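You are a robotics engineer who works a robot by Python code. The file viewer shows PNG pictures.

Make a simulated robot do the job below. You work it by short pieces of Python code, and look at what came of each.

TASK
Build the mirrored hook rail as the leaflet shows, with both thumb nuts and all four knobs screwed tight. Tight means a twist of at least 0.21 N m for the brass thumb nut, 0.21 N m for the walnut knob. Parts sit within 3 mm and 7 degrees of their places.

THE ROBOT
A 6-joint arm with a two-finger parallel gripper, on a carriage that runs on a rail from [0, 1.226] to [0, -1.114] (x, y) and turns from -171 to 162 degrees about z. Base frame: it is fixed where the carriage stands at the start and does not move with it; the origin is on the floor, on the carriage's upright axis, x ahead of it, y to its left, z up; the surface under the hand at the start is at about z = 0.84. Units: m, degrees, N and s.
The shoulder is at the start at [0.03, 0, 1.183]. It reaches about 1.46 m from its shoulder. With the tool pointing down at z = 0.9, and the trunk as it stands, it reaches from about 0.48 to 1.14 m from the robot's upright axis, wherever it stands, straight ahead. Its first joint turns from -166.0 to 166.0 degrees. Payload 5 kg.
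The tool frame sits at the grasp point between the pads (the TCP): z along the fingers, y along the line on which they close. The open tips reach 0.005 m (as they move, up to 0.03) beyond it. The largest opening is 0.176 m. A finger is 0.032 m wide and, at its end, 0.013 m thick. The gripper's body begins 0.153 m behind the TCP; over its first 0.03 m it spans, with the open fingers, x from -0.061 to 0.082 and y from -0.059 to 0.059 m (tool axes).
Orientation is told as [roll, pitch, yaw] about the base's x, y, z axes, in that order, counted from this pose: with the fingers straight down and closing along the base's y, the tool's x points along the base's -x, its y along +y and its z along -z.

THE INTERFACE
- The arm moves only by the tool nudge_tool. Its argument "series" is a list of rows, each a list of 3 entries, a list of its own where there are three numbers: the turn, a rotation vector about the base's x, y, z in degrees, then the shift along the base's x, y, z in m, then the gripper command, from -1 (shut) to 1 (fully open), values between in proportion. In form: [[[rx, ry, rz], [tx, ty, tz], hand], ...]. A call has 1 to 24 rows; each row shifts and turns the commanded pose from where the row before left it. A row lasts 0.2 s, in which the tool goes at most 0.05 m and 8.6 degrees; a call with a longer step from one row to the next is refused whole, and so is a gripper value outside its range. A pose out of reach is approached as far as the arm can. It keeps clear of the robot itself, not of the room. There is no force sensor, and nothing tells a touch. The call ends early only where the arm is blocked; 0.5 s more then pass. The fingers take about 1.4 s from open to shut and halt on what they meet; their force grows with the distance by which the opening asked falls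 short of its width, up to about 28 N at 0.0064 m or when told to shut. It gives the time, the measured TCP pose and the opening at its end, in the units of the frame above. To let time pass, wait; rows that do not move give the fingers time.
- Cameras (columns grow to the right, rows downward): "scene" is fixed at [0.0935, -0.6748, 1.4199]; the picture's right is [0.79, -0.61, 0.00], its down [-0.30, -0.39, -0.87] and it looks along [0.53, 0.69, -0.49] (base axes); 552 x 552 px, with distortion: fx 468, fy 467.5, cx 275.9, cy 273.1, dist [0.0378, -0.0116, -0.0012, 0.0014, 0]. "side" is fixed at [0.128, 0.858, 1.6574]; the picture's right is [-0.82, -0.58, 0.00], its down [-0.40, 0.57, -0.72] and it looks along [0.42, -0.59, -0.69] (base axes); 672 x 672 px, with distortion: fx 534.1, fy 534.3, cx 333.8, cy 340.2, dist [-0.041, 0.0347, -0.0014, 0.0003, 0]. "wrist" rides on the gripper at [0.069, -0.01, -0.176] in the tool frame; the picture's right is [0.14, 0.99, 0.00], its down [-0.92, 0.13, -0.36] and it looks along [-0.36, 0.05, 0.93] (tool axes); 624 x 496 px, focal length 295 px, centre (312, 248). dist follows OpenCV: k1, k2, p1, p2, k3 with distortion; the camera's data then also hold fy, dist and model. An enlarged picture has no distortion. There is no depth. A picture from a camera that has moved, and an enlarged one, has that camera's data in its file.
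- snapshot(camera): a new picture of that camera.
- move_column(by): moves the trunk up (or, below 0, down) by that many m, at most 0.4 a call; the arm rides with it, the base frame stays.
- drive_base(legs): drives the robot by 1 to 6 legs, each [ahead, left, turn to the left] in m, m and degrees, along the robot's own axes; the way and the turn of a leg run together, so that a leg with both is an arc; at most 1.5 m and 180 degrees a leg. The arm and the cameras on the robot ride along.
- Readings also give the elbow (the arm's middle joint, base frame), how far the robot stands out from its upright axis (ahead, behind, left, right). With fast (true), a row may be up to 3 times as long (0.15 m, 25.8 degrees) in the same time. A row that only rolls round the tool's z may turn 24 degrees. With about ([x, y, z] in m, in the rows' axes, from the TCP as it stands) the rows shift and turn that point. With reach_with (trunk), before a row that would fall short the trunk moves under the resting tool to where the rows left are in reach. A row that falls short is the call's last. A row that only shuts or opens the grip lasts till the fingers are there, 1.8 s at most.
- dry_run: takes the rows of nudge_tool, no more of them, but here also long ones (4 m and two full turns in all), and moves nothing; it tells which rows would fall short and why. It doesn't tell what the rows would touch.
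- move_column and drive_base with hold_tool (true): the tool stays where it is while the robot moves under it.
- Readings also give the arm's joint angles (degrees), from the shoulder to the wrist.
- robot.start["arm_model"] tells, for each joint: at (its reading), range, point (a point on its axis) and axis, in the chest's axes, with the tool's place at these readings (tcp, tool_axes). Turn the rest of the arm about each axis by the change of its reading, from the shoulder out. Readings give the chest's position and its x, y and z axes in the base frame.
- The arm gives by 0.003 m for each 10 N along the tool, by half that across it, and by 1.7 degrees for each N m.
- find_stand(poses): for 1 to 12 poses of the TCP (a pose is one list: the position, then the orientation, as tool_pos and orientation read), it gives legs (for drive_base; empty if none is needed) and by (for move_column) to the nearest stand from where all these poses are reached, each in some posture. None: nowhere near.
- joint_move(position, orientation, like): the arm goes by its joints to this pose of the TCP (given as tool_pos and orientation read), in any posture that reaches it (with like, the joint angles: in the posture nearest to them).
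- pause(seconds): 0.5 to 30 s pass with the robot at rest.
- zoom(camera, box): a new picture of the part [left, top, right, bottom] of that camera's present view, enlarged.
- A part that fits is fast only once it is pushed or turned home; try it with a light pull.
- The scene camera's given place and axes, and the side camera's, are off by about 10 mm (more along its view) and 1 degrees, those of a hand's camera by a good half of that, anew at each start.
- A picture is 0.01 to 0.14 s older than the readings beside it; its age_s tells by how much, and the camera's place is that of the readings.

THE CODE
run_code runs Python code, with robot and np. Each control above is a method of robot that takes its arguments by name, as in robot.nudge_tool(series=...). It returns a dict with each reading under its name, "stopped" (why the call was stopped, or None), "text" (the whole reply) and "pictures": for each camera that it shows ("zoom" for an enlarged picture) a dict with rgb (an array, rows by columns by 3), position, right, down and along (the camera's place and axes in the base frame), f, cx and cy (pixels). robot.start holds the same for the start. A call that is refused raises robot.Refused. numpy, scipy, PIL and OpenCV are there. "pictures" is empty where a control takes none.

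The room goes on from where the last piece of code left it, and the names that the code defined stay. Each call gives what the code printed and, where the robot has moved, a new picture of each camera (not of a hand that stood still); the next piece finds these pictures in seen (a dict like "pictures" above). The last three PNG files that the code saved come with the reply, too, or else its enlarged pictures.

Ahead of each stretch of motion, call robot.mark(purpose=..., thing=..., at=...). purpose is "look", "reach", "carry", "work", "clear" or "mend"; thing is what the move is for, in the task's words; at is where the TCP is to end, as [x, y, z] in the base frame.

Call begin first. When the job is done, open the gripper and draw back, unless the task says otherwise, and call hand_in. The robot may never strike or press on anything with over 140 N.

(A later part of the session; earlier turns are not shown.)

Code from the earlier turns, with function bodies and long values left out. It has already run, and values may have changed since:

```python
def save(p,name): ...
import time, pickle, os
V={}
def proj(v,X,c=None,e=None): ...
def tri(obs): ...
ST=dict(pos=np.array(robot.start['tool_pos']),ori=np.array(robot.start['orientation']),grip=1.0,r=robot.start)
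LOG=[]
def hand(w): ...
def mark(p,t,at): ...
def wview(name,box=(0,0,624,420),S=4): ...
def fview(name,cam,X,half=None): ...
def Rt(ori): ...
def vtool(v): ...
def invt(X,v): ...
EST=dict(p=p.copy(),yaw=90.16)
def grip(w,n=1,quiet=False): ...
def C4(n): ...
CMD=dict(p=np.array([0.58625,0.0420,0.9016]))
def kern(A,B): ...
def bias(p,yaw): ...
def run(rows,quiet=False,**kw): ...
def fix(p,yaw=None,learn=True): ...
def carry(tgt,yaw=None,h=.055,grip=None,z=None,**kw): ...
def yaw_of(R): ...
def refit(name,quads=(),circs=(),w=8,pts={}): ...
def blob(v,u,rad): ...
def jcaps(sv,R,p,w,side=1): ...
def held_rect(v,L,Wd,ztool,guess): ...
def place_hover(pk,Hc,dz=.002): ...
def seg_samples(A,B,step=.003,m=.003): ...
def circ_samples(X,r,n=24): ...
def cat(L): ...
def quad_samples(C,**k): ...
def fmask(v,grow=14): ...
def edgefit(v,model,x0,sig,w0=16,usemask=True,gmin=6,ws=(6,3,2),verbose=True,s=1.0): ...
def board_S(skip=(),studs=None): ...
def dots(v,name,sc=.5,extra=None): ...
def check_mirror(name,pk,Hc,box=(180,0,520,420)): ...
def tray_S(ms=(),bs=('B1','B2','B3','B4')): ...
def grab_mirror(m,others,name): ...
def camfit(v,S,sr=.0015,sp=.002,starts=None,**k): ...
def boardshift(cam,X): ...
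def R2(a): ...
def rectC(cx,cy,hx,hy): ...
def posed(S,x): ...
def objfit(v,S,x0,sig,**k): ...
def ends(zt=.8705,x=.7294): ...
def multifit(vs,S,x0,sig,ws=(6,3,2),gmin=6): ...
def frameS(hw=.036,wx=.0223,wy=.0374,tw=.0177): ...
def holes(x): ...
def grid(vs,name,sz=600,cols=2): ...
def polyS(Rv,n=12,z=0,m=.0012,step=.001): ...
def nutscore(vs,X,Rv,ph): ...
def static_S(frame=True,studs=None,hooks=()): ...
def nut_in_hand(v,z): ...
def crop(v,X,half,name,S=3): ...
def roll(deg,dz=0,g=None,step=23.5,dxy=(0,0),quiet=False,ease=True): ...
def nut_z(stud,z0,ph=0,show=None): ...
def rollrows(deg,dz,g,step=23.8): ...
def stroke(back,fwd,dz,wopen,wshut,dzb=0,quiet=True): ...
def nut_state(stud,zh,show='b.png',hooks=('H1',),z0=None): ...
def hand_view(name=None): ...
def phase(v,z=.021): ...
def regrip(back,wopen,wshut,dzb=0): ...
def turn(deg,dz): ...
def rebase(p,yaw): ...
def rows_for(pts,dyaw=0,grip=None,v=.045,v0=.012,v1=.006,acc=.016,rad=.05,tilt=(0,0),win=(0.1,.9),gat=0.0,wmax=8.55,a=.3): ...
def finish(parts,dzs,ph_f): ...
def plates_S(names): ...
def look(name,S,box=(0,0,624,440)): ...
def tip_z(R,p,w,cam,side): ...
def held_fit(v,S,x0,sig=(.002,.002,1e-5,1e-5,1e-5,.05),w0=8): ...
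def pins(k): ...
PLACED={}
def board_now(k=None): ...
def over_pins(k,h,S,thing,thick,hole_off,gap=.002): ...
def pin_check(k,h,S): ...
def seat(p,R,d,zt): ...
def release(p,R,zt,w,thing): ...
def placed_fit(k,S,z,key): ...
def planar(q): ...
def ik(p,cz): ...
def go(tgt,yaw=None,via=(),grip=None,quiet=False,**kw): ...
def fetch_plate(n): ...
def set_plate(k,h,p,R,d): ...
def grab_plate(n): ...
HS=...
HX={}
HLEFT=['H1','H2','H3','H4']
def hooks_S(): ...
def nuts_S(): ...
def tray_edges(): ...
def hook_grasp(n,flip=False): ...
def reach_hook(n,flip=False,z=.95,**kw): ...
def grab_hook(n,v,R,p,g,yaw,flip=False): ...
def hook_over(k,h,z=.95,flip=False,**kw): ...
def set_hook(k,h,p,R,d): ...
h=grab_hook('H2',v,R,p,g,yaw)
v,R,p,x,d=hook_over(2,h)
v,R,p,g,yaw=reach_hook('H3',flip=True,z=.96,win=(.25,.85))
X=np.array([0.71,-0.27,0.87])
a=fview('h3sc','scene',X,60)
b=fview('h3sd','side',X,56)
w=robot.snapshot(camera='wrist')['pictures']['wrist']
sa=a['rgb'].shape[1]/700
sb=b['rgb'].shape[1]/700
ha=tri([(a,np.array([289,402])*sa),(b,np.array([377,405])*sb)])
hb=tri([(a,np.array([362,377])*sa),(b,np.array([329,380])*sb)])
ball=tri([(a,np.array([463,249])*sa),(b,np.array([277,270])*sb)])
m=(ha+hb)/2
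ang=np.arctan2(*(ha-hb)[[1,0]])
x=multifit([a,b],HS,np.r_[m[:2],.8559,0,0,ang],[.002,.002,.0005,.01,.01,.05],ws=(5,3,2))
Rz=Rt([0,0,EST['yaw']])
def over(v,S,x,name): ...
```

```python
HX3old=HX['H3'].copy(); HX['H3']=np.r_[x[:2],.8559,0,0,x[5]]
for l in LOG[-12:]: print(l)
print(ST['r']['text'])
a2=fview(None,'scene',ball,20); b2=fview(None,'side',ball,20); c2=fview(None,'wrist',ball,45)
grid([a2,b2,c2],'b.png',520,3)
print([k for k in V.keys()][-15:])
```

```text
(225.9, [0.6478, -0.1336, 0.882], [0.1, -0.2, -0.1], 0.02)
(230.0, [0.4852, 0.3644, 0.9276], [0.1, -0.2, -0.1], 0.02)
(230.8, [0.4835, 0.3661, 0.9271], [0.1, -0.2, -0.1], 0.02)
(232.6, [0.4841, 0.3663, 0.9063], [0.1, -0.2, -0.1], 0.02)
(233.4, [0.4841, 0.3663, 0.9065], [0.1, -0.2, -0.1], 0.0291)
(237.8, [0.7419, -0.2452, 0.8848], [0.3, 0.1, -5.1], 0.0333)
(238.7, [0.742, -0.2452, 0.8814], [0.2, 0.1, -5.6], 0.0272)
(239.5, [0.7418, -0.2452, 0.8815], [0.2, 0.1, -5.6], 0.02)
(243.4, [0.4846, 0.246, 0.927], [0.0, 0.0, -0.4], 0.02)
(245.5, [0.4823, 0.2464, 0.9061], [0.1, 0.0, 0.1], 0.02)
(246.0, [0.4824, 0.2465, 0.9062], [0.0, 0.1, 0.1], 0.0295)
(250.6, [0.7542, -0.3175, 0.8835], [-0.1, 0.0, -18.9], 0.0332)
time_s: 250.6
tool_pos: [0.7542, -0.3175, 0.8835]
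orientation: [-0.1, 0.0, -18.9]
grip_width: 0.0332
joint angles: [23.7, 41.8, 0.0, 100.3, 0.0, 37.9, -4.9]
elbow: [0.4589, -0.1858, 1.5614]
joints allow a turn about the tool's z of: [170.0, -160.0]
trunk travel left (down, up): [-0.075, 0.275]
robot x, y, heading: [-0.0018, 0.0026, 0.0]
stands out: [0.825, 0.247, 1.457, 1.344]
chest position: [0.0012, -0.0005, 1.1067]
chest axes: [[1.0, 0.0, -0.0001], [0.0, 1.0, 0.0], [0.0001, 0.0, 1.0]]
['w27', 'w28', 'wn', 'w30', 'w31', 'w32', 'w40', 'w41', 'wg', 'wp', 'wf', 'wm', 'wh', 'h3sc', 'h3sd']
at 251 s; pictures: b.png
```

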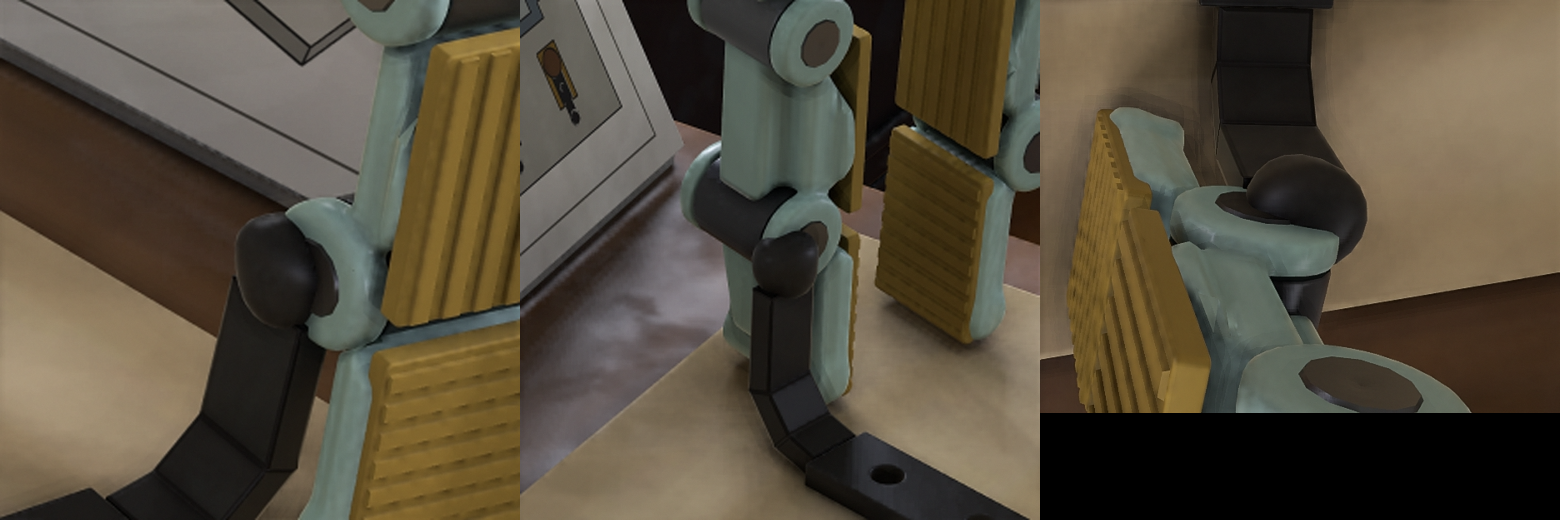

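```python
g,yaw=hook_grasp('H3',True); print(g,yaw)
mark('mend','hook',g)
p0=EST['p'].copy(); Rz=Rt([0,0,EST['yaw']]); tgt=g+[0,0,.002]
t2=p0+(tgt-bias(tgt,yaw)-CMD['p']); print(t2)
go(t2,yaw=yaw,via=[p0+Rz@[0,-.004,0]+[0,0,.066],np.r_[t2[:2],p0[2]+.066]],rad=.018,v0=.006,v1=.002,win=(.25,.7))
EST['p']=tgt.copy()
v,R,p=look('wh',cat([board_now()]+hooks_S())); dots(v,'a.png'); e=invt(HX['H3'][:3],v); print('  hook in tool',(e*1e3).round(2),'yaw err',yaw_of(R)-yaw)
```

```text
[ 0.7143 -0.2664  0.8812] -11.93117215605048
[ 0.7145 -0.2667  0.8833]
t 252.7 pos [0.7156, -0.2683, 0.8842] ori [-0.1, -0.1, -12.0] w 0.0332 j [21.3, 38.7, 0.0, 108.1, -0.1, 33.1, -9.3] 
   reading - aim (mm) [ 1.1 -1.6  0.9]
  inl 75 med 0.28 tool [ 0.7173 -0.2688  0.8769] [ -0.01  -0.01 -11.84] e [-0.  0. -0.] minus aim [ 3.01 -2.38 -6.29]
  hook in tool [14.44  1.74 21.01] yaw err 0.09536621188453331
at 253 s; pictures: scene, wrist, side, a.png
```

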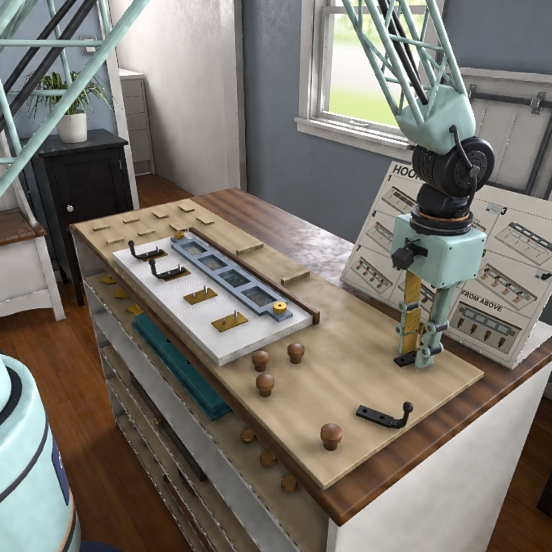

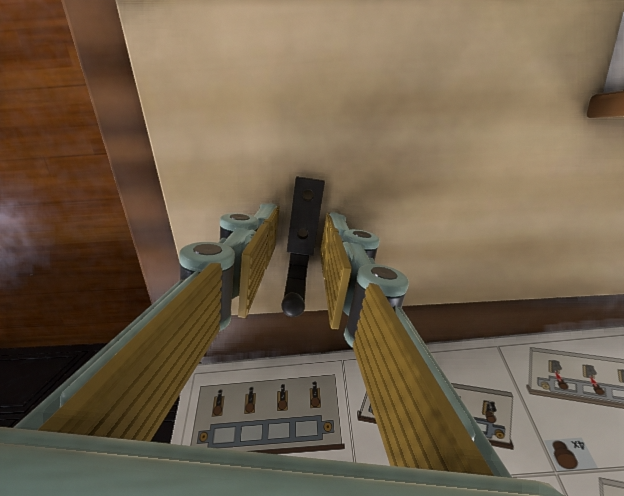

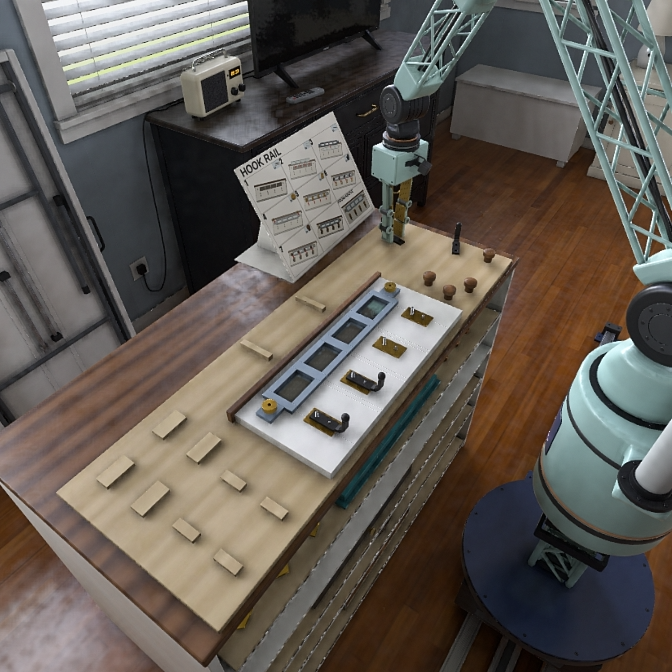

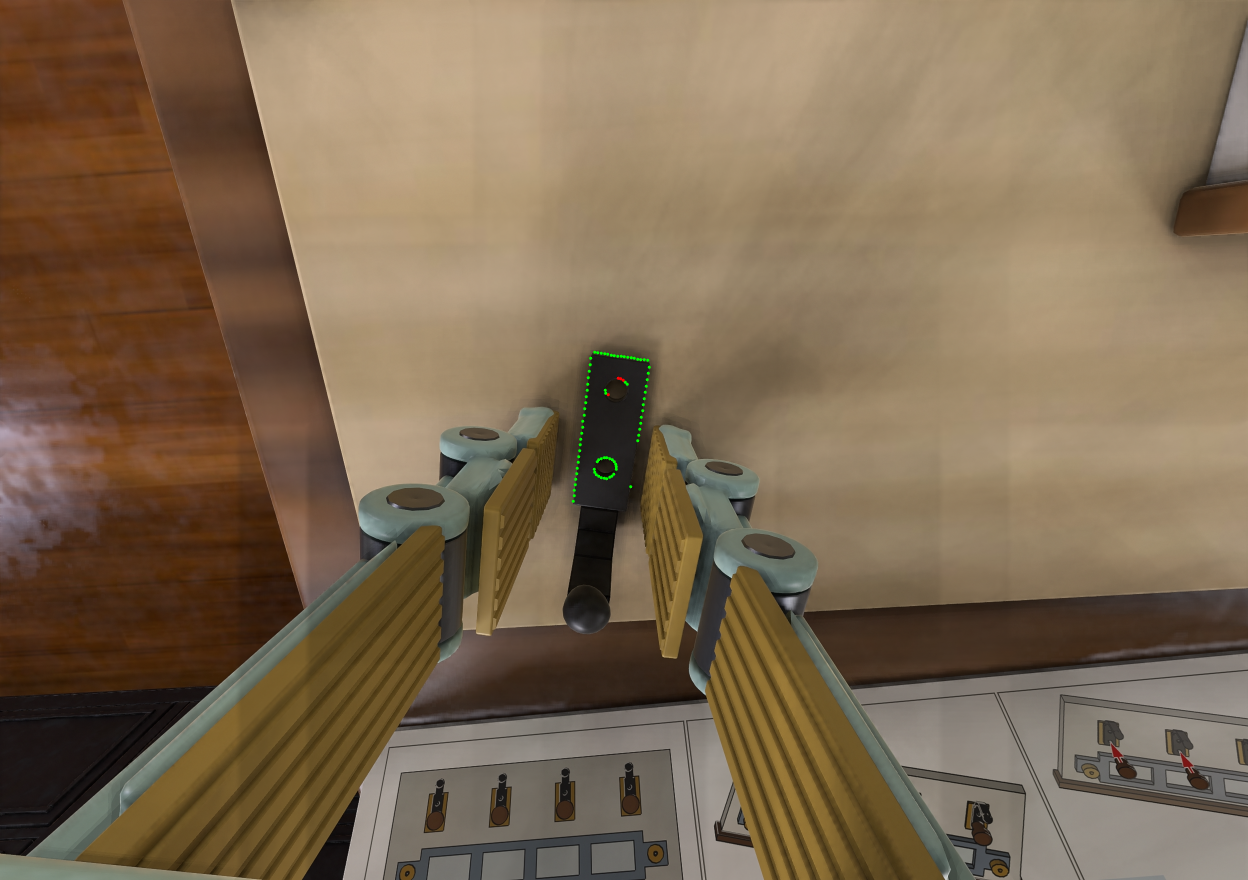

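```python
Rr=Rt([0,0,-11.9]); pr=np.array([0.7156,-0.2683,0.8832])
for cam,side in(('scene',1),('side',1)):
    try: print(cam,tip_z(Rr,pr,.0332,cam,side))
    except Exception as ex: print(cam,ex)
a=fview(None,'scene',pr-[0,0,.015],36); b=fview(None,'side',pr-[0,0,.015],36)
x=multifit([a,b],HS,HX['H3'],[.002,.002,.0005,.01,.01,.05],ws=(3,2))
grid([a,b],'b.png',700)
```

```text
    p1 [363. 210.] tool [ 17.1  35.9 -64.9] z 0.9481
    m1 [695. 469.] tool [ 17.1 -36.1 -64.9] z 0.9481
    p2 [325. 489.] tool [ 17.1  34.6 -14.8] z 0.8980
    m2 [632. 751.] tool [ 17.1 -34.9 -14.7] z 0.8979
scene 0.8521524460545103
    p1 [634. 585.] tool [ 17.1  35.8 -65.2] z 0.9484
    m1 [855. 471.] tool [ 17.1 -36.5 -65. ] z 0.9482
    p2 [621. 785.] tool [ 17.1  34.5 -15. ] z 0.8982
    m2 [829. 672.] tool [ 17.1 -35.3 -15. ] z 0.8982
side 0.8524083062521436
  fit [ 0.7035 -0.2641  0.8559] [ -0.291   0.117 168.038] med [0.38, 0.34]
at 253 s; pictures: b.png
```

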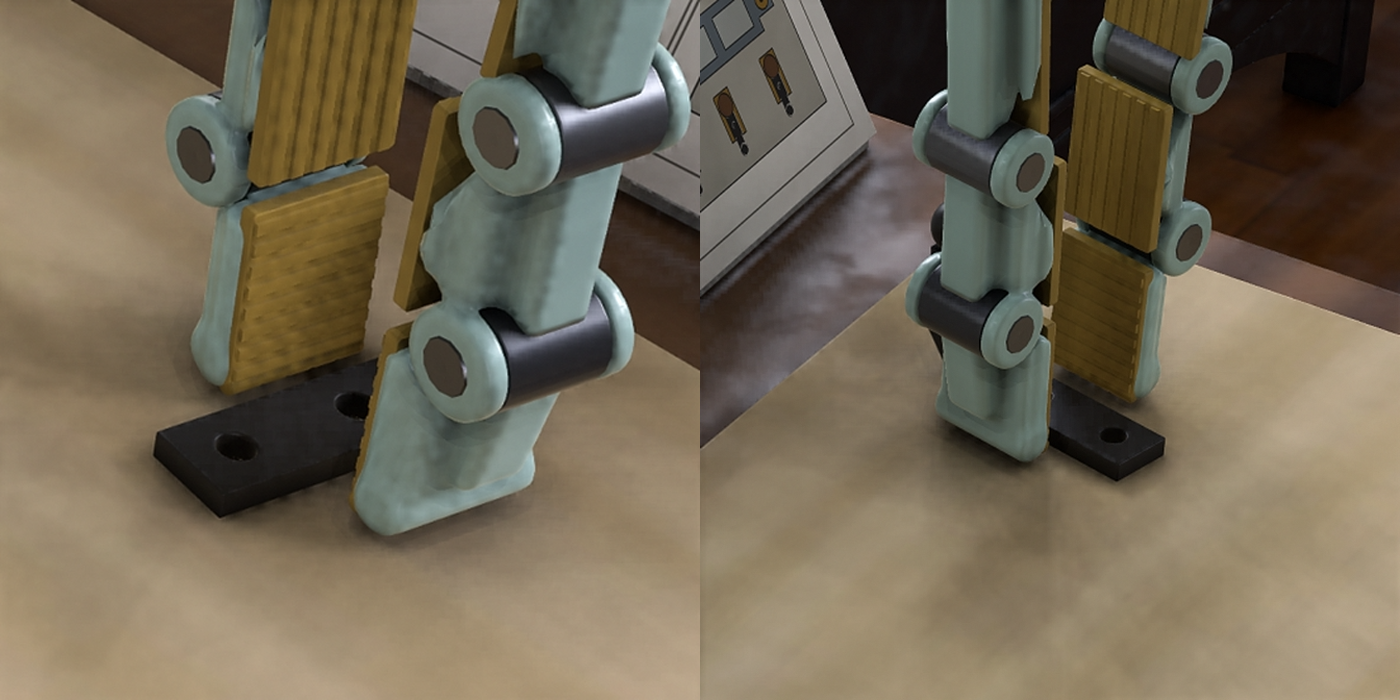

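```python
def camfit_z(v,S,z,sr=.001,sp=.003,**k):
    X,T=S; mod=lambda e:(proj(v,X,None,e),proj(v,X+T*1e-4,None,e))
    v.pop('e',None); p0=vtool(v)[1]; d=EST['p']-p0; d[2]=z-p0[2]
    v['e']=edgefit(v,mod,np.r_[0,0,0,d],np.array([sr]*3+[sp,sp,1e-5]),verbose=False,usemask=False,**k)
    R,p=vtool(v); print('  med %.2f tool'%np.median(np.abs(v['_T'][1])),p,'yaw %.2f'%yaw_of(R)); return R,p
def tcp_caps(R,p,w,cams=(('scene',1),('side',1))):
    zs=[]
    for cam,side in cams:
        a=fview(None,cam,p+[0,0,.02]); j=jcaps(a,R,p,w,side=side); zs+=[X[2]-(.015 if k[1]=='2' else .065) for k,X in j.items()]
    return float(np.median(zs))
R,p=camfit_z(v,posed(HS,HX['H3']),.8831); e=invt(HX['H3'][:3],v); print((e*1e3).round(2))
fix(p,yaw_of(R)); assert abs(e[1])<.004
t=p+R@[0,e[1],0]; t[2]=.8810
go(t,yaw=yaw,grip=hand(.027),v0=.002,v1=.002,win=(0,1))
r=grip(.011); assert abs(r['grip_width']-.0195)<.002
Rr=Rt([0,0,EST['yaw']]); z=tcp_caps(Rr,t,r['grip_width']); print('tcp z',z)
a=fview(None,'scene',t-[0,0,.015],36); b=fview(None,'side',t-[0,0,.015],36)
x=multifit([a,b],HS,HX['H3'],[.002,.002,.0005,.01,.01,.05],ws=(3,2))
v=wview('wg',(0,0,624,440)); R,p=camfit_z(v,posed(HS,np.r_[x[:2],.8559,0,0,x[5]]),z); dots(v,'a.png')
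e=invt(np.r_[x[:2],.8559],v); print((e*1e3).round(2))
h,xx=held_fit(v,HS,np.r_[e[0],0,e[2],np.pi],w0=4); crop(v,xx[:3],200,'b.png',2)
```

```text
med 0.30 tool [ 0.7159 -0.2683  0.8831] yaw -11.83
[12.9   1.58 27.19]
  bias [ 3.16 -3.11 -3.08]
t 253.5 pos [0.7169, -0.2652, 0.8812] ori [-0.1, -0.1, -12.0] w 0.0262 j [21.1, 38.8, 0.0, 108.3, -0.1, 32.9, -9.1] 
   reading - aim (mm) [0.7 1.6 0.2]
t 254.0 pos [0.7167, -0.2651, 0.8812] ori [-0.1, -0.1, -12.0] w 0.0201 j [21.1, 38.8, 0.0, 108.3, -0.2, 32.9, -9.0] 
    p1 [392. 235.] tool [ 17.1  30.2 -64.9] z 0.9459
    m1 [657. 443.] tool [ 17.1 -27.9 -65. ] z 0.9460
    p2 [353. 515.] tool [ 17.1  28.9 -14.8] z 0.8958
    m2 [597. 723.] tool [ 17.1 -26.7 -14.8] z 0.8958
    p1 [660. 573.] tool [ 17.1  28.9 -65.2] z 0.9462
    m1 [838. 480.] tool [ 17.1 -29.4 -65.2] z 0.9462
    p2 [647. 772.] tool [ 17.1  27.6 -15.1] z 0.8961
    m2 [814. 682.] tool [ 17.1 -28.1 -15.1] z 0.8961
tcp z 0.8810152533195232
  fit [ 0.7035 -0.264   0.8559] [ -0.226   0.074 168.161] med [0.37, 0.37]
  med 0.50 tool [ 0.7158 -0.2664  0.881 ] yaw -11.96
[12.52 -0.14 25.11]
  in hand [13.31 -0.03 25.11] turn 179.77 med 0.51
at 254 s; pictures: scene, wrist, side, a.png, b.png
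```

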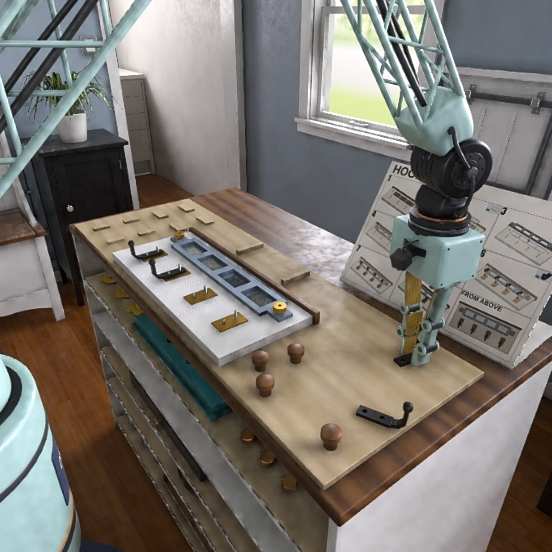

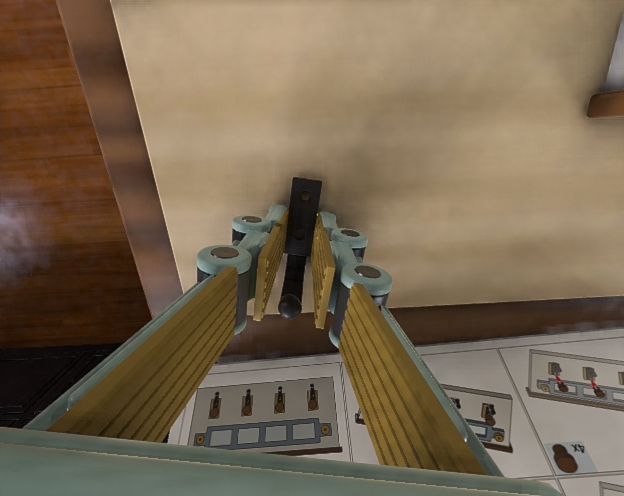

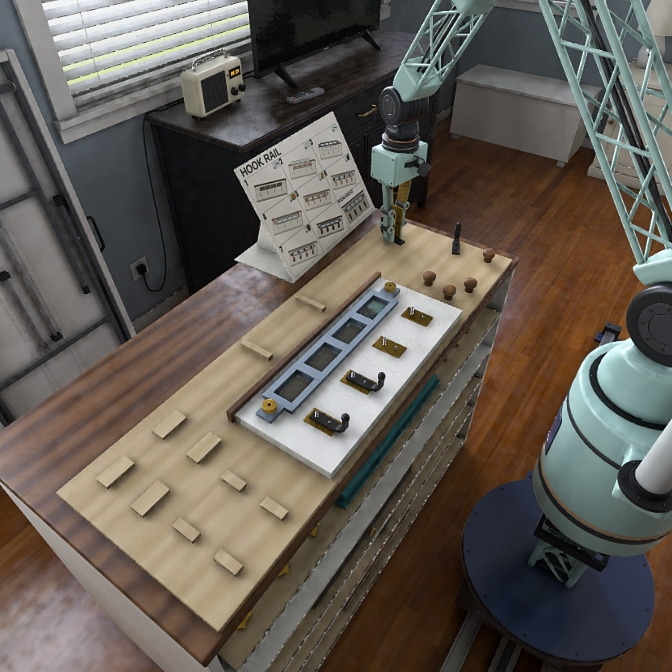

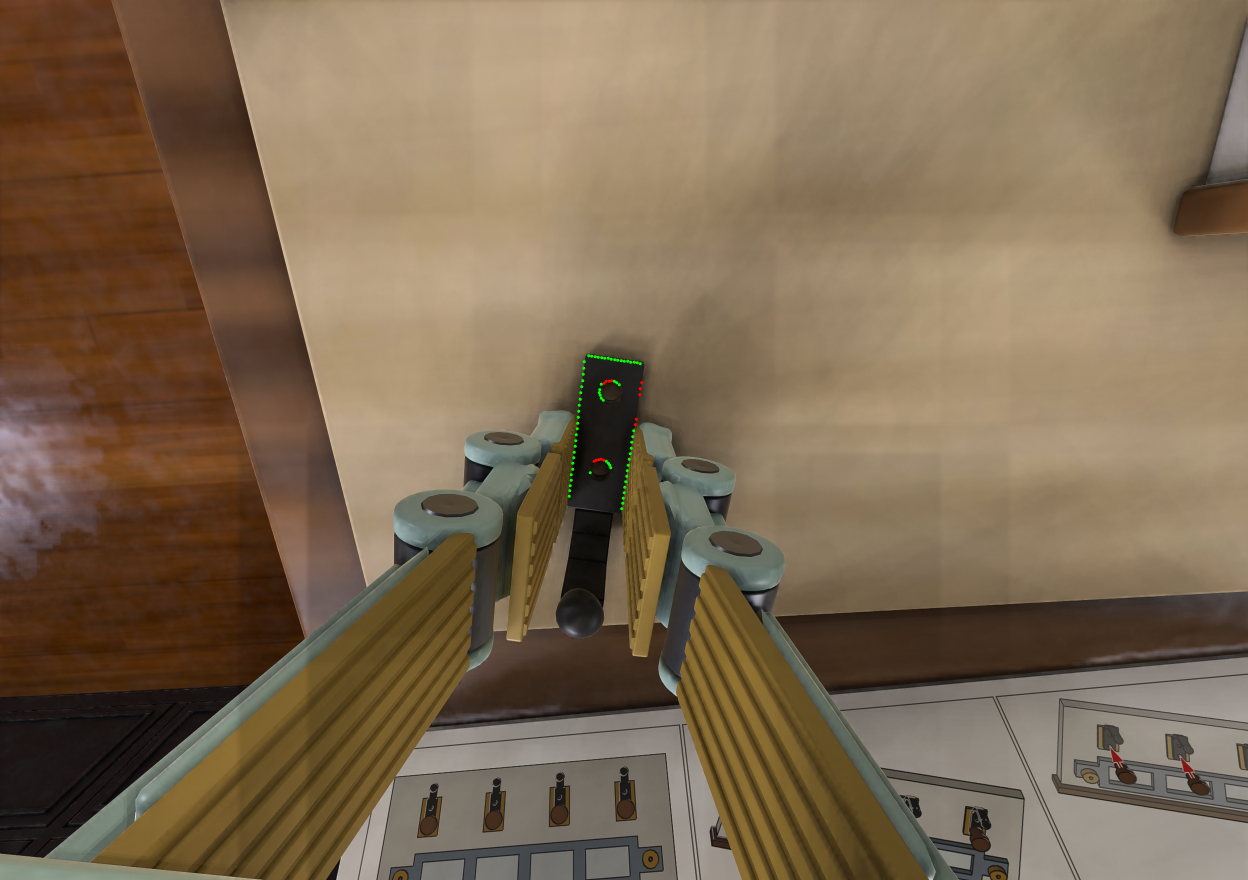

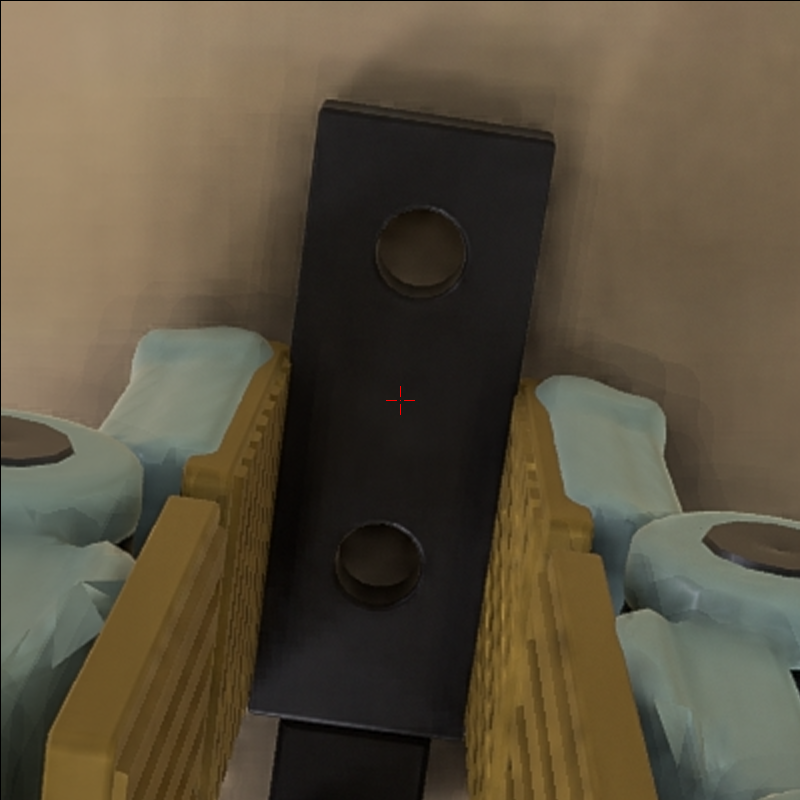

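```python
m=HS[0][:,0]<.0240; HSf=(HS[0][m],HS[1][m]); print(m.sum(),len(m))
h,xx=held_fit(v,HSf,np.r_[.0125,0,.0251,np.pi],w0=3)
HLEFT.remove('H3'); fix(p,yaw_of(R),learn=False)
k=3; Rz=Rt([0,0,180]); t=np.r_[pins(k)[:2],.893+.003+.006]-Rz@h[:3]; print(t,bias(t,180)*1e3)
rows=rows_for([EST['p'],np.r_[EST['p'][:2],.95],np.r_[t[:2],.95],t],dyaw=180-EST['yaw'],v1=.002,rad=.025,win=(0,1),a=.04); print(len(rows))
mark('carry','hook',t-[0,0,.021])
carry(t,yaw=180,z=.95,v1=.002,rad=.025,win=(0,1),a=.04)
v,R,p,x,d=pin_check(k,h,HSf)
a=fview(None,'scene',pins(k)+[-.01,0,.01],32); b=fview(None,'side',pins(k)+[-.01,0,.01],32); grid([a,b],'b.png',600)
x2=multifit([fview(None,c,pins(k)) for c in('scene','side')],HS,x,[.001,.001,.002,.02,.04,.02],ws=(3,2)); print('  fixed cams - wrist',((x2[:3]-x[:3])*1e3).round(2))
crop(v,x[:3],200,'c.png',2)
```

```text
98 115
  in hand [12.16 -0.03 25.1 ] turn 179.89 med 0.49
[0.4805 0.1274 0.9271] [ 1.1497  0.5985 -1.9111]
24
t 259.2 pos [0.4833, 0.1248, 0.9253] ori [0.0, -0.2, 179.9] w 0.0201 j [-15.3, 21.8, 0.0, 140.2, 0.4, 18.2, -165.0] 
   reading - aim (mm) [ 1.2  0.7 -0.6]
  inl 555 med 0.54 tool [0.4833 0.1253 0.9254] [ -0.18  -0.26 179.89] e [ 0.19  0.09 -0.03] minus aim [ 2.74 -2.14 -1.74]
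  in hand [12.2  -0.05 25.1 ] turn 179.84 med 0.26
  holes - pins [[2.63, -2.11, 7.21], [2.73, -2.03, 17.51]]
  fit [0.4953 0.1254 0.9009] [ -0.     -0.001 359.836] med [0.31, 0.32]
  fixed cams - wrist [-0.1   0.03  0.7 ]
at 259 s; pictures: scene, wrist, side, a.png, b.png, c.png
```

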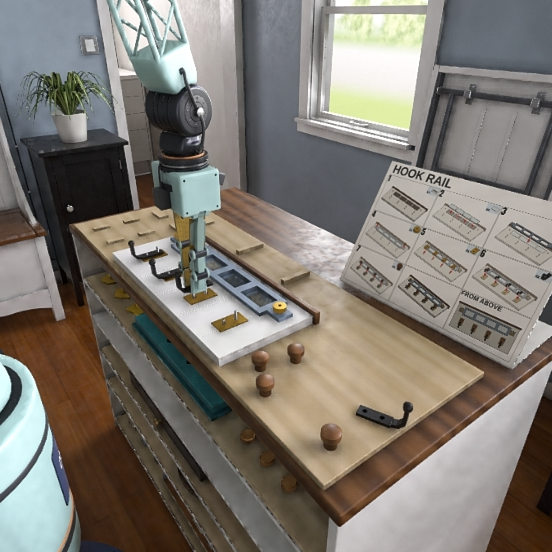

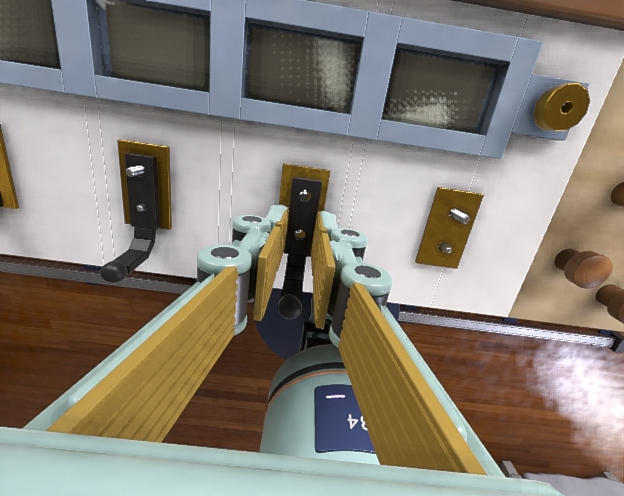

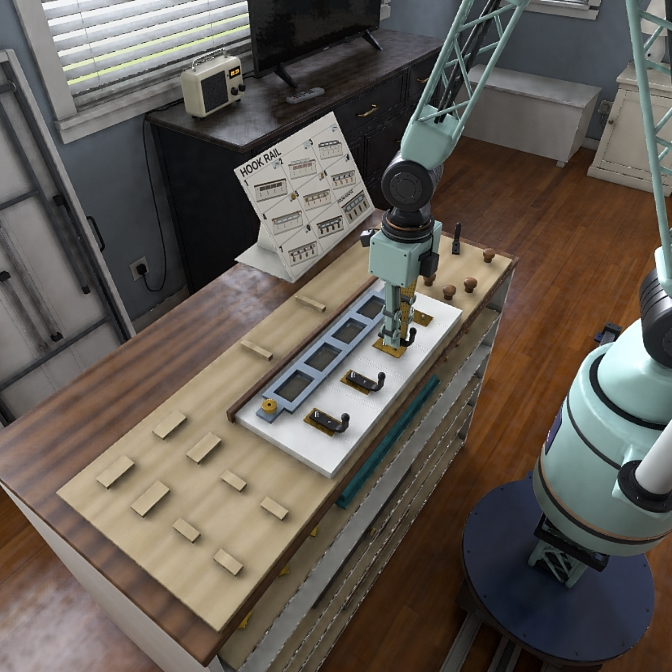

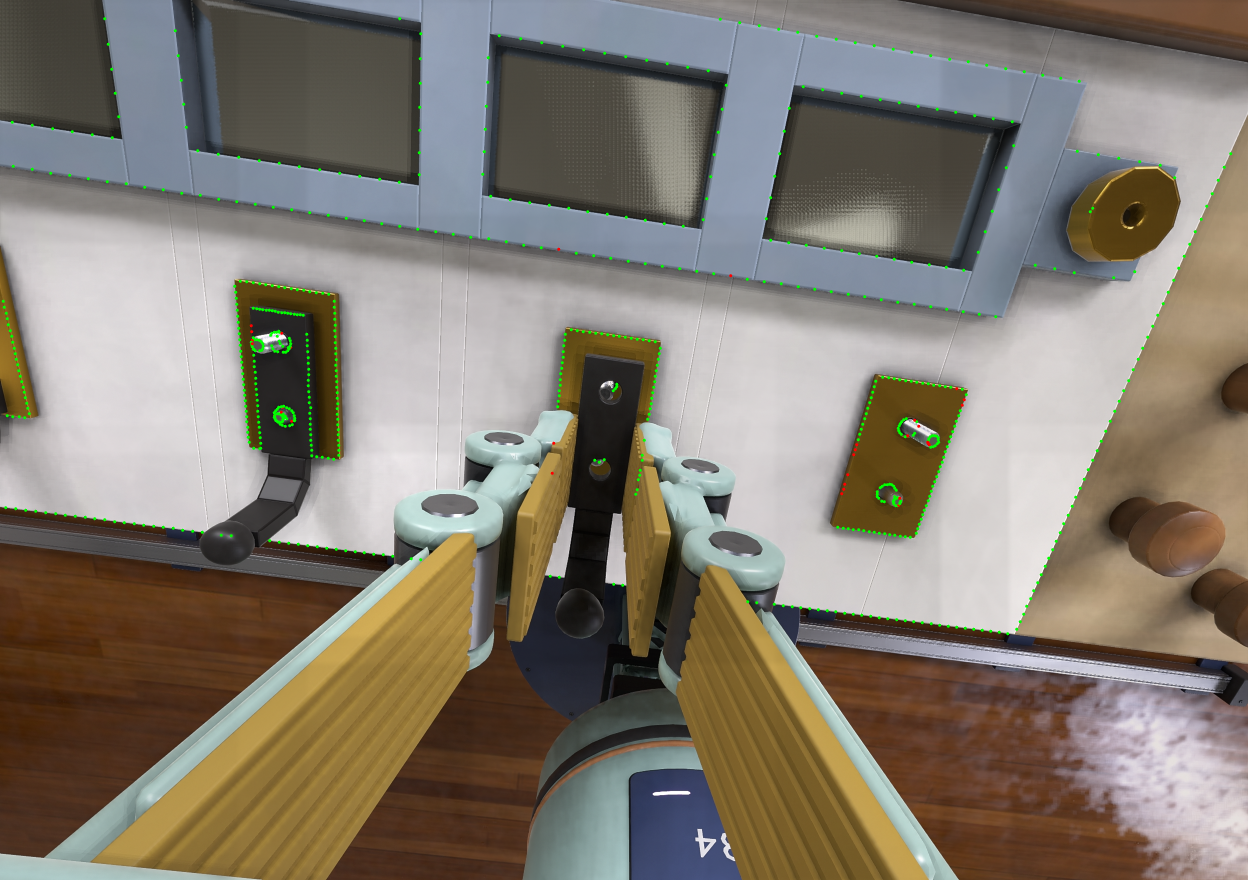

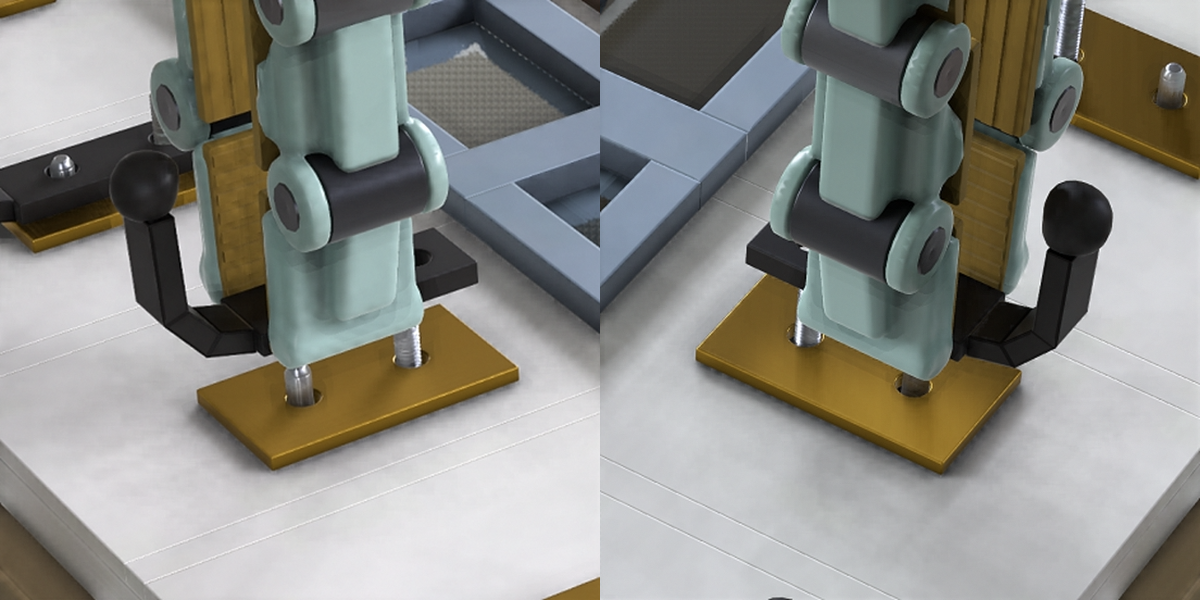

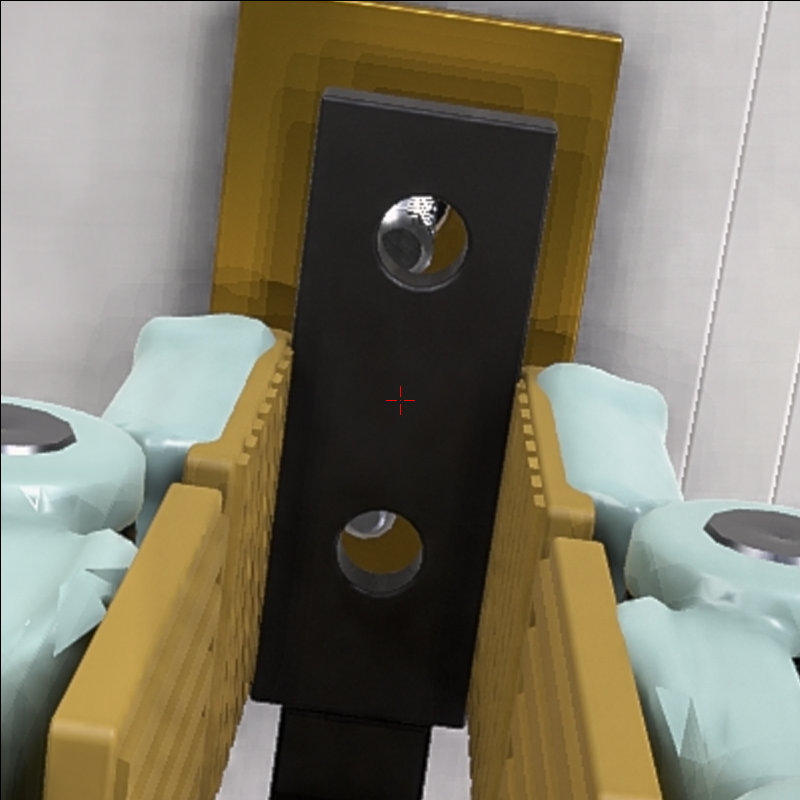

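```python
def set_hook(k,h,p,R,d,S=None):
    S=S or HS
    assert np.abs(d[:,:2]).max()<.004
    if np.abs(d[:,:2]).max()>.0012:
        fix(p,yaw_of(R)); m=d.mean(0); gap=d[0,2]-.006
        go(p-[m[0],m[1],max(0,gap-.0015)],v0=.0012,v1=.001,quiet=True)
        v,R,p,x,d=pin_check(k,h,S); assert np.abs(d[:,:2]).max()<.0012
    zt=.8797+h[2]+.0003
    seat(p,R,d,zt)
    v,R,p,x,d=pin_check(k,h,S); os.remove('a.png')
    assert p[2]<zt+.0016 and np.abs(d[:,:2]).max()<.0013 and np.median(np.abs(v['_T'][1]))<.9
    release(p,R,zt+.0005,.030,'hook')
    x,vs=placed_fit(k,HS,.8797,'H'); PLACED['H%d'%k]=(HS,np.r_[x[:2],.8797,0,0,x[5]]); grid(vs,'b.png',500); return x
x=set_hook(3,h,p,R,d,HSf)
vs=[fview(None,c,HX['H4'][:3]) for c in('scene','side')]
x4=multifit(vs,HS,HX['H4'],[.002,.002,.0005,.01,.01,.05],ws=(4,3,2)); print(HX['H4'])
```

```text
bias [ 3.89 -1.54 -3.65]
  inl 548 med 0.55 tool [0.4807 0.1276 0.9251] [ -0.1   -0.34 179.88] e [ 0.02  0.09 -0.07] minus aim [ 0.13  0.26 -0.23]
  in hand [12.21 -0.05 25.1 ] turn 179.87 med 0.27
  holes - pins [[0.05, 0.19, 6.96], [0.15, 0.26, 17.26]]
  bias [ 4.02 -1.28 -3.88]
t 262.1 pos [0.4795, 0.1277, 0.9059] ori [0.1, -0.3, 179.8] w 0.0201 j [-15.7, 23.9, 0.0, 141.1, 0.4, 15.2, -164.5] 
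   reading - aim (mm) [-1.1  0.3  0.8]
  inl 478 med 0.59 tool [0.4804 0.1275 0.9051] [ -0.15  -0.39 179.85] e [0.11 0.17 0.02] minus aim [-0.28  0.1   0.04]
  in hand [11.94 -0.06 25.1 ] turn 179.96 med 0.48
  holes - pins [[-0.62, 0.12, -13.04], [-0.52, 0.16, -2.74]]
  bias [ 3.74 -1.18 -3.84]
  fit [0.4919 0.1273 0.8801] [ 1.188 -0.239 -0.392] med [0.25, 0.6]
  off place [-0.82 -0.13]
  fit [ 0.5498 -0.3197  0.8559] [  0.185   0.066 113.839] med [0.39, 0.35]
[ 0.5498 -0.3197  0.856   0.     -0.      1.9829]
at 263 s; pictures: scene, wrist, side, b.png
```

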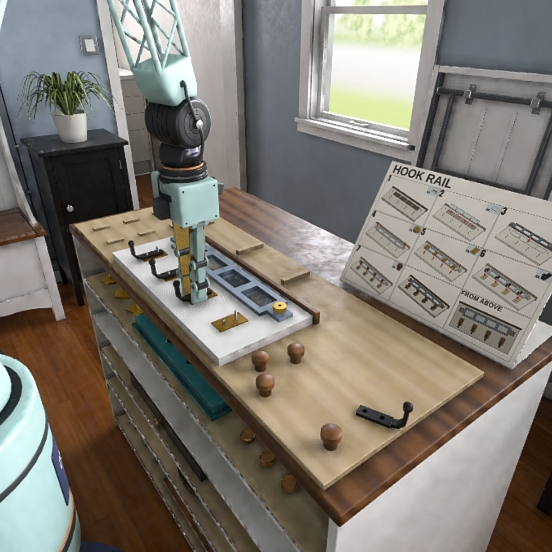

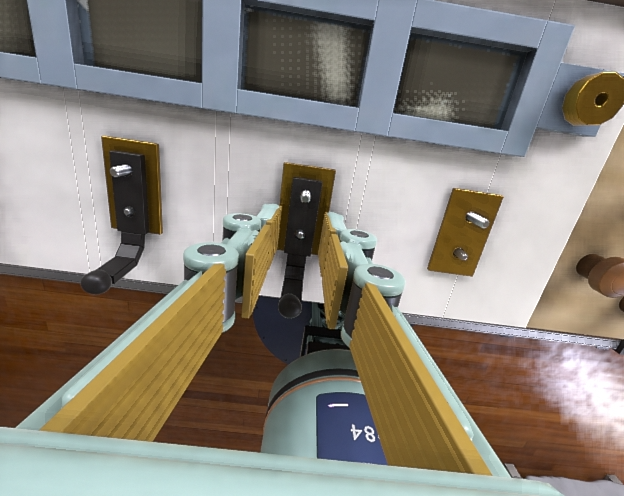

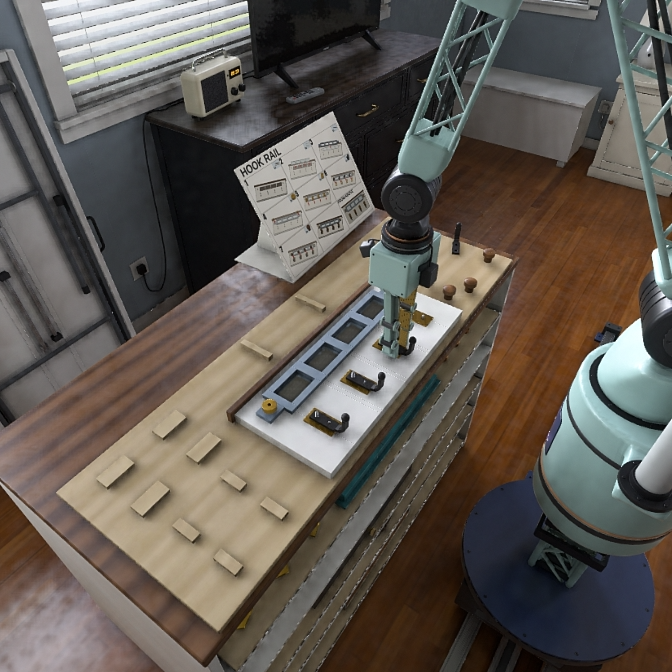

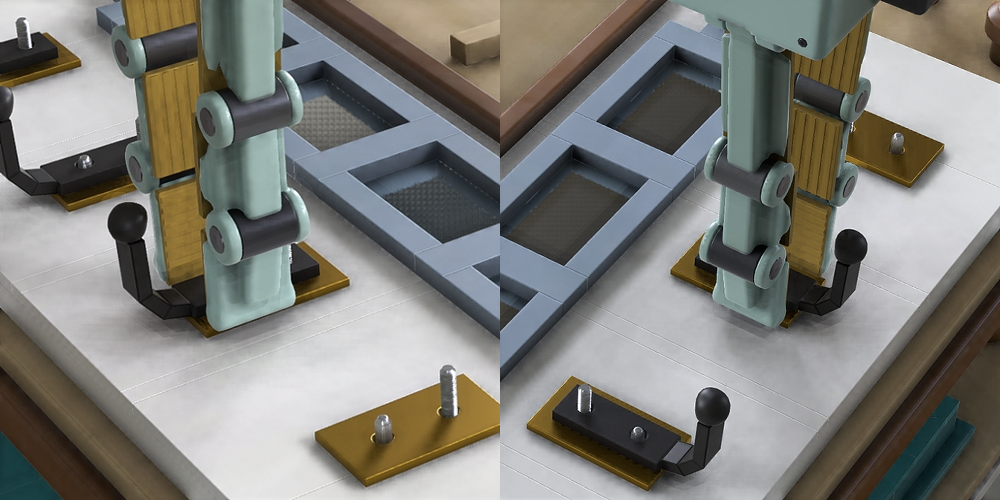

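```python
HX['H4']=np.r_[x4[:2],.8559,0,0,x4[5]]
g,yaw=hook_grasp('H4'); mark('reach','hook',g)
carry(g+[0,0,.002],yaw=yaw,z=.965,grip=hand(.033),gat=.3,v1=.002,rad=.035,win=(.2,.8))
v,R,p=look('wh',cat([board_now()]+hooks_S())); dots(v,'a.png'); e=invt(HX['H4'][:3],v); print('  hook in tool',(e*1e3).round(2),'yaw err',yaw_of(R)-yaw)
```

```text
t 267.0 pos [0.5574, -0.3333, 0.8826] ori [-0.1, -0.2, 114.0] w 0.0334 j [32.3, 32.9, 0.0, 123.0, 0.3, 24.2, -146.7] 
   reading - aim (mm) [ 0.2 -1.5  0.4]
  inl 85 med 0.47 tool [ 0.5565 -0.3327  0.8815] [ -0.01  -0.18 114.1 ] e [ 0.01 -0.    0.  ] minus aim [ 2.3  -2.92 -1.67]
  hook in tool [-14.53   0.86  25.67] yaw err 0.25839499975960223
at 267 s; pictures: scene, wrist, side, a.png
```

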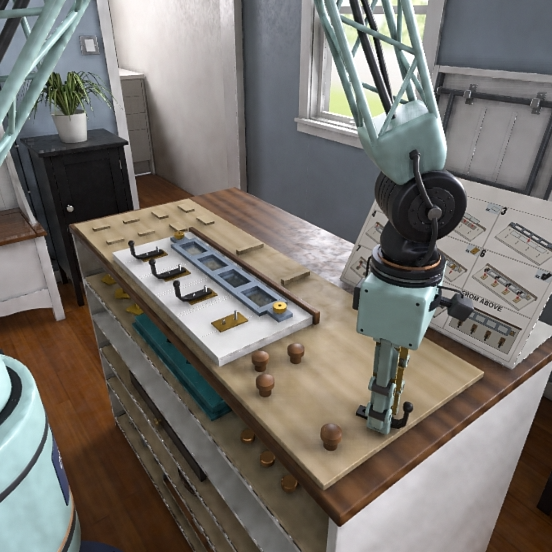

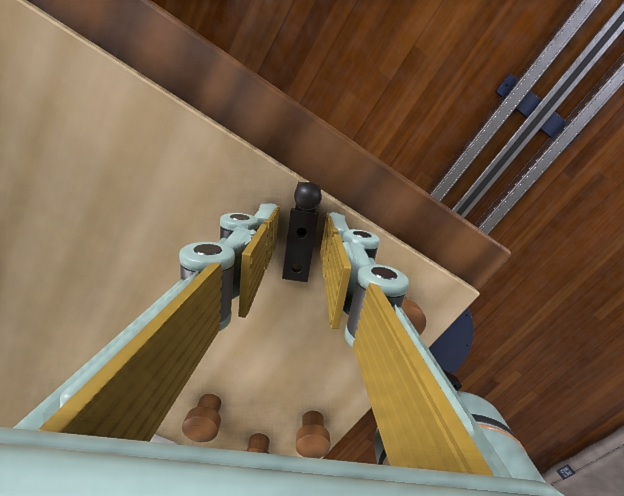

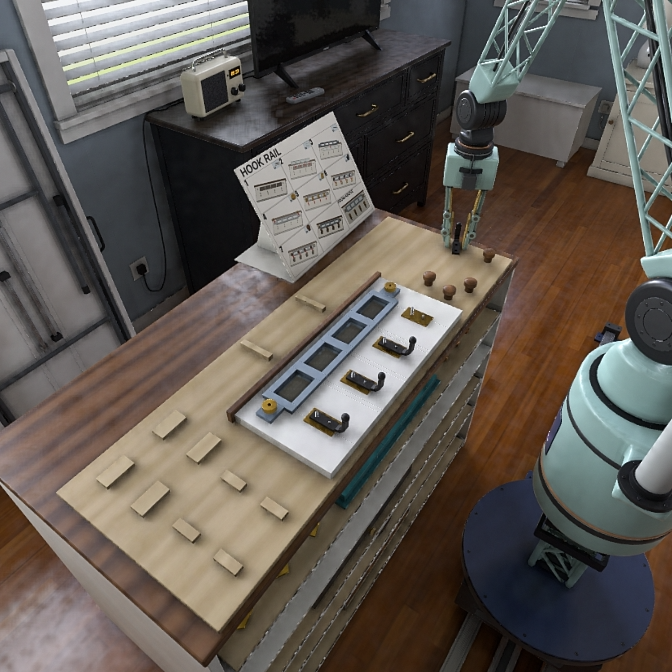

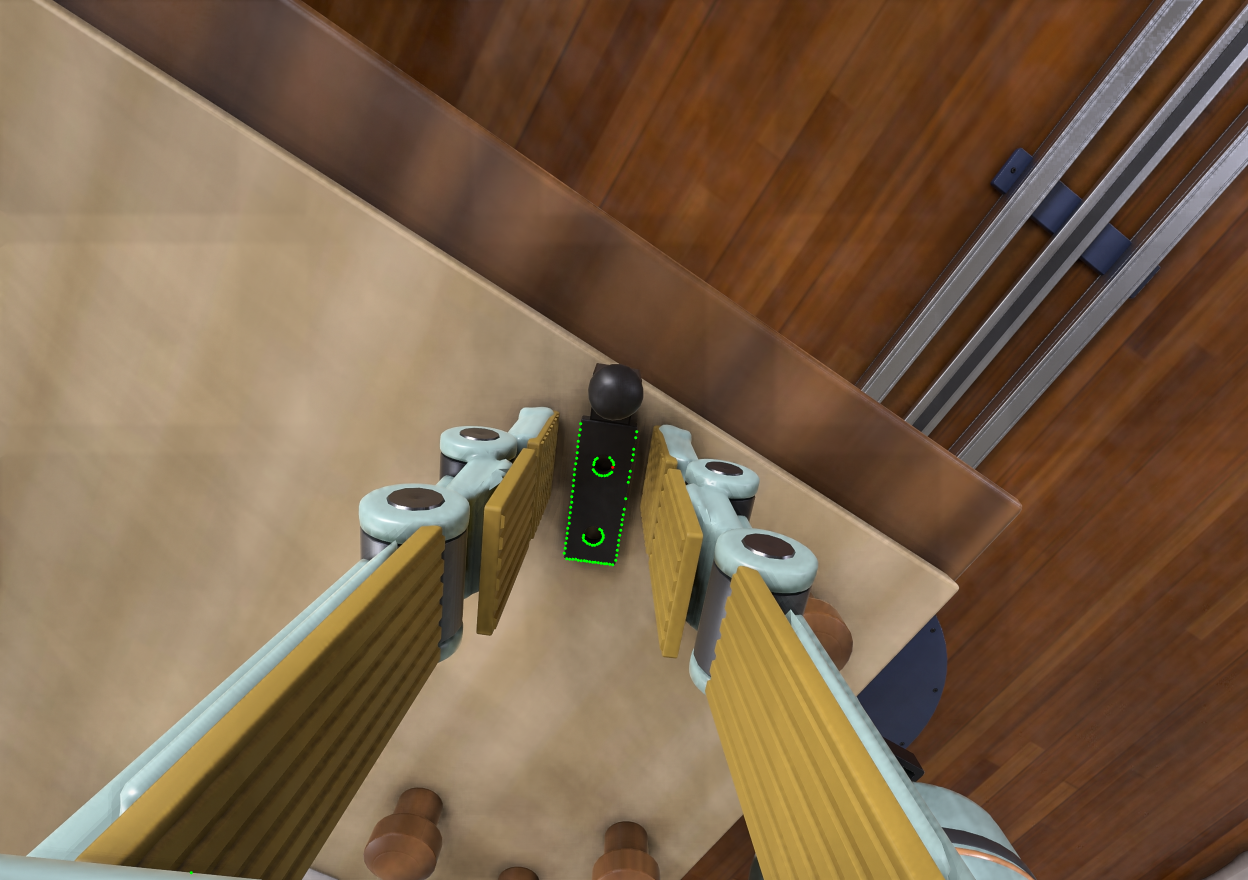

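```python
z=tcp_caps(R,p,.0334,cams=(('scene',-1),('side',-1))); print(z)
R,p=camfit_z(v,posed(HS,HX['H4']),z); e=invt(HX['H4'][:3],v); print((e*1e3).round(2))
fix(p,yaw_of(R)); assert abs(e[1])<.002
if z>.8817:
    t=p+R@[0,e[1],0]; t[2]=.8810; go(t,yaw=yaw,grip=hand(.027),v0=.002,v1=.002,win=(0,1))
r=grip(.011); assert abs(r['grip_width']-.0195)<.002
z=tcp_caps(R,EST['p'],r['grip_width'],cams=(('scene',-1),('side',-1))); print('tcp z',z)
v=wview('wg',(0,0,624,440)); R,p=camfit_z(v,posed(HS,HX['H4']),z)
e=invt(HX['H4'][:3],v); print((e*1e3).round(2))
h,xx=held_fit(v,HS,np.r_[e[0],0,e[2],0],w0=4); crop(v,xx[:3],200,'b.png',2); HLEFT.remove('H4')
```

```text
p1 [268. 396.] tool [ -17.1   84.3 -107.5] z 0.9891
    p2 [302. 631.] tool [-17.1  56.8 -49.7] z 0.9313
    m2 [521. 379.] tool [-17.1 -40.7 -11.5] z 0.8931
    p1 [880. 553.] tool [-17.1  36.1 -66.5] z 0.9481
    m1 [539. 519.] tool [-17.1 -36.  -66.8] z 0.9484
    p2 [832. 755.] tool [-17.1  34.8 -16.4] z 0.8980
    m2 [511. 721.] tool [-17.1 -34.8 -16.6] z 0.8982
0.8831958302842919
  med 0.64 tool [ 0.5568 -0.3334  0.8832] yaw 114.09
[-15.26   0.86  27.32]
  bias [ 3.41 -2.82 -2.82]
t 267.8 pos [0.5568, -0.3324, 0.8806] ori [0.0, -0.1, 113.6] w 0.0276 j [32.3, 33.1, 0.0, 123.1, 0.3, 23.9, -146.2] 
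   reading - aim (mm) [ 0.8  1.3 -0.4]
t 268.6 pos [0.5568, -0.3324, 0.8806] ori [0.0, -0.1, 113.6] w 0.02 j [32.3, 33.1, 0.0, 123.1, 0.3, 23.9, -146.2] 
    p1 [467. 438.] tool [-17.1 -12.2 -23.7] z 0.9048
    m1 [557. 163.] tool [-17.1 -40.7 -47.9] z 0.9290
    p2 [302. 591.] tool [-17.1  60.7 -59.1] z 0.9401
    m2 [528. 333.] tool [-17.1 -38.8 -20.5] z 0.9015
    p1 [836. 555.] tool [-17.1  28.7 -65.3] z 0.9463
    m1 [561. 527.] tool [-17.1 -29.5 -65.8] z 0.9468
    p2 [788. 757.] tool [-17.1  27.3 -15.1] z 0.8962
    m2 [532. 729.] tool [-17.1 -28.3 -15.6] z 0.8966
tcp z 0.8814602995357828
  med 0.56 tool [ 0.556  -0.3339  0.8815] yaw 113.77
[-15.39  -0.02  25.59]
  in hand [-15.4   -0.01  25.59] turn 0.16 med 0.58
at 269 s; pictures: scene, wrist, side, b.png
```

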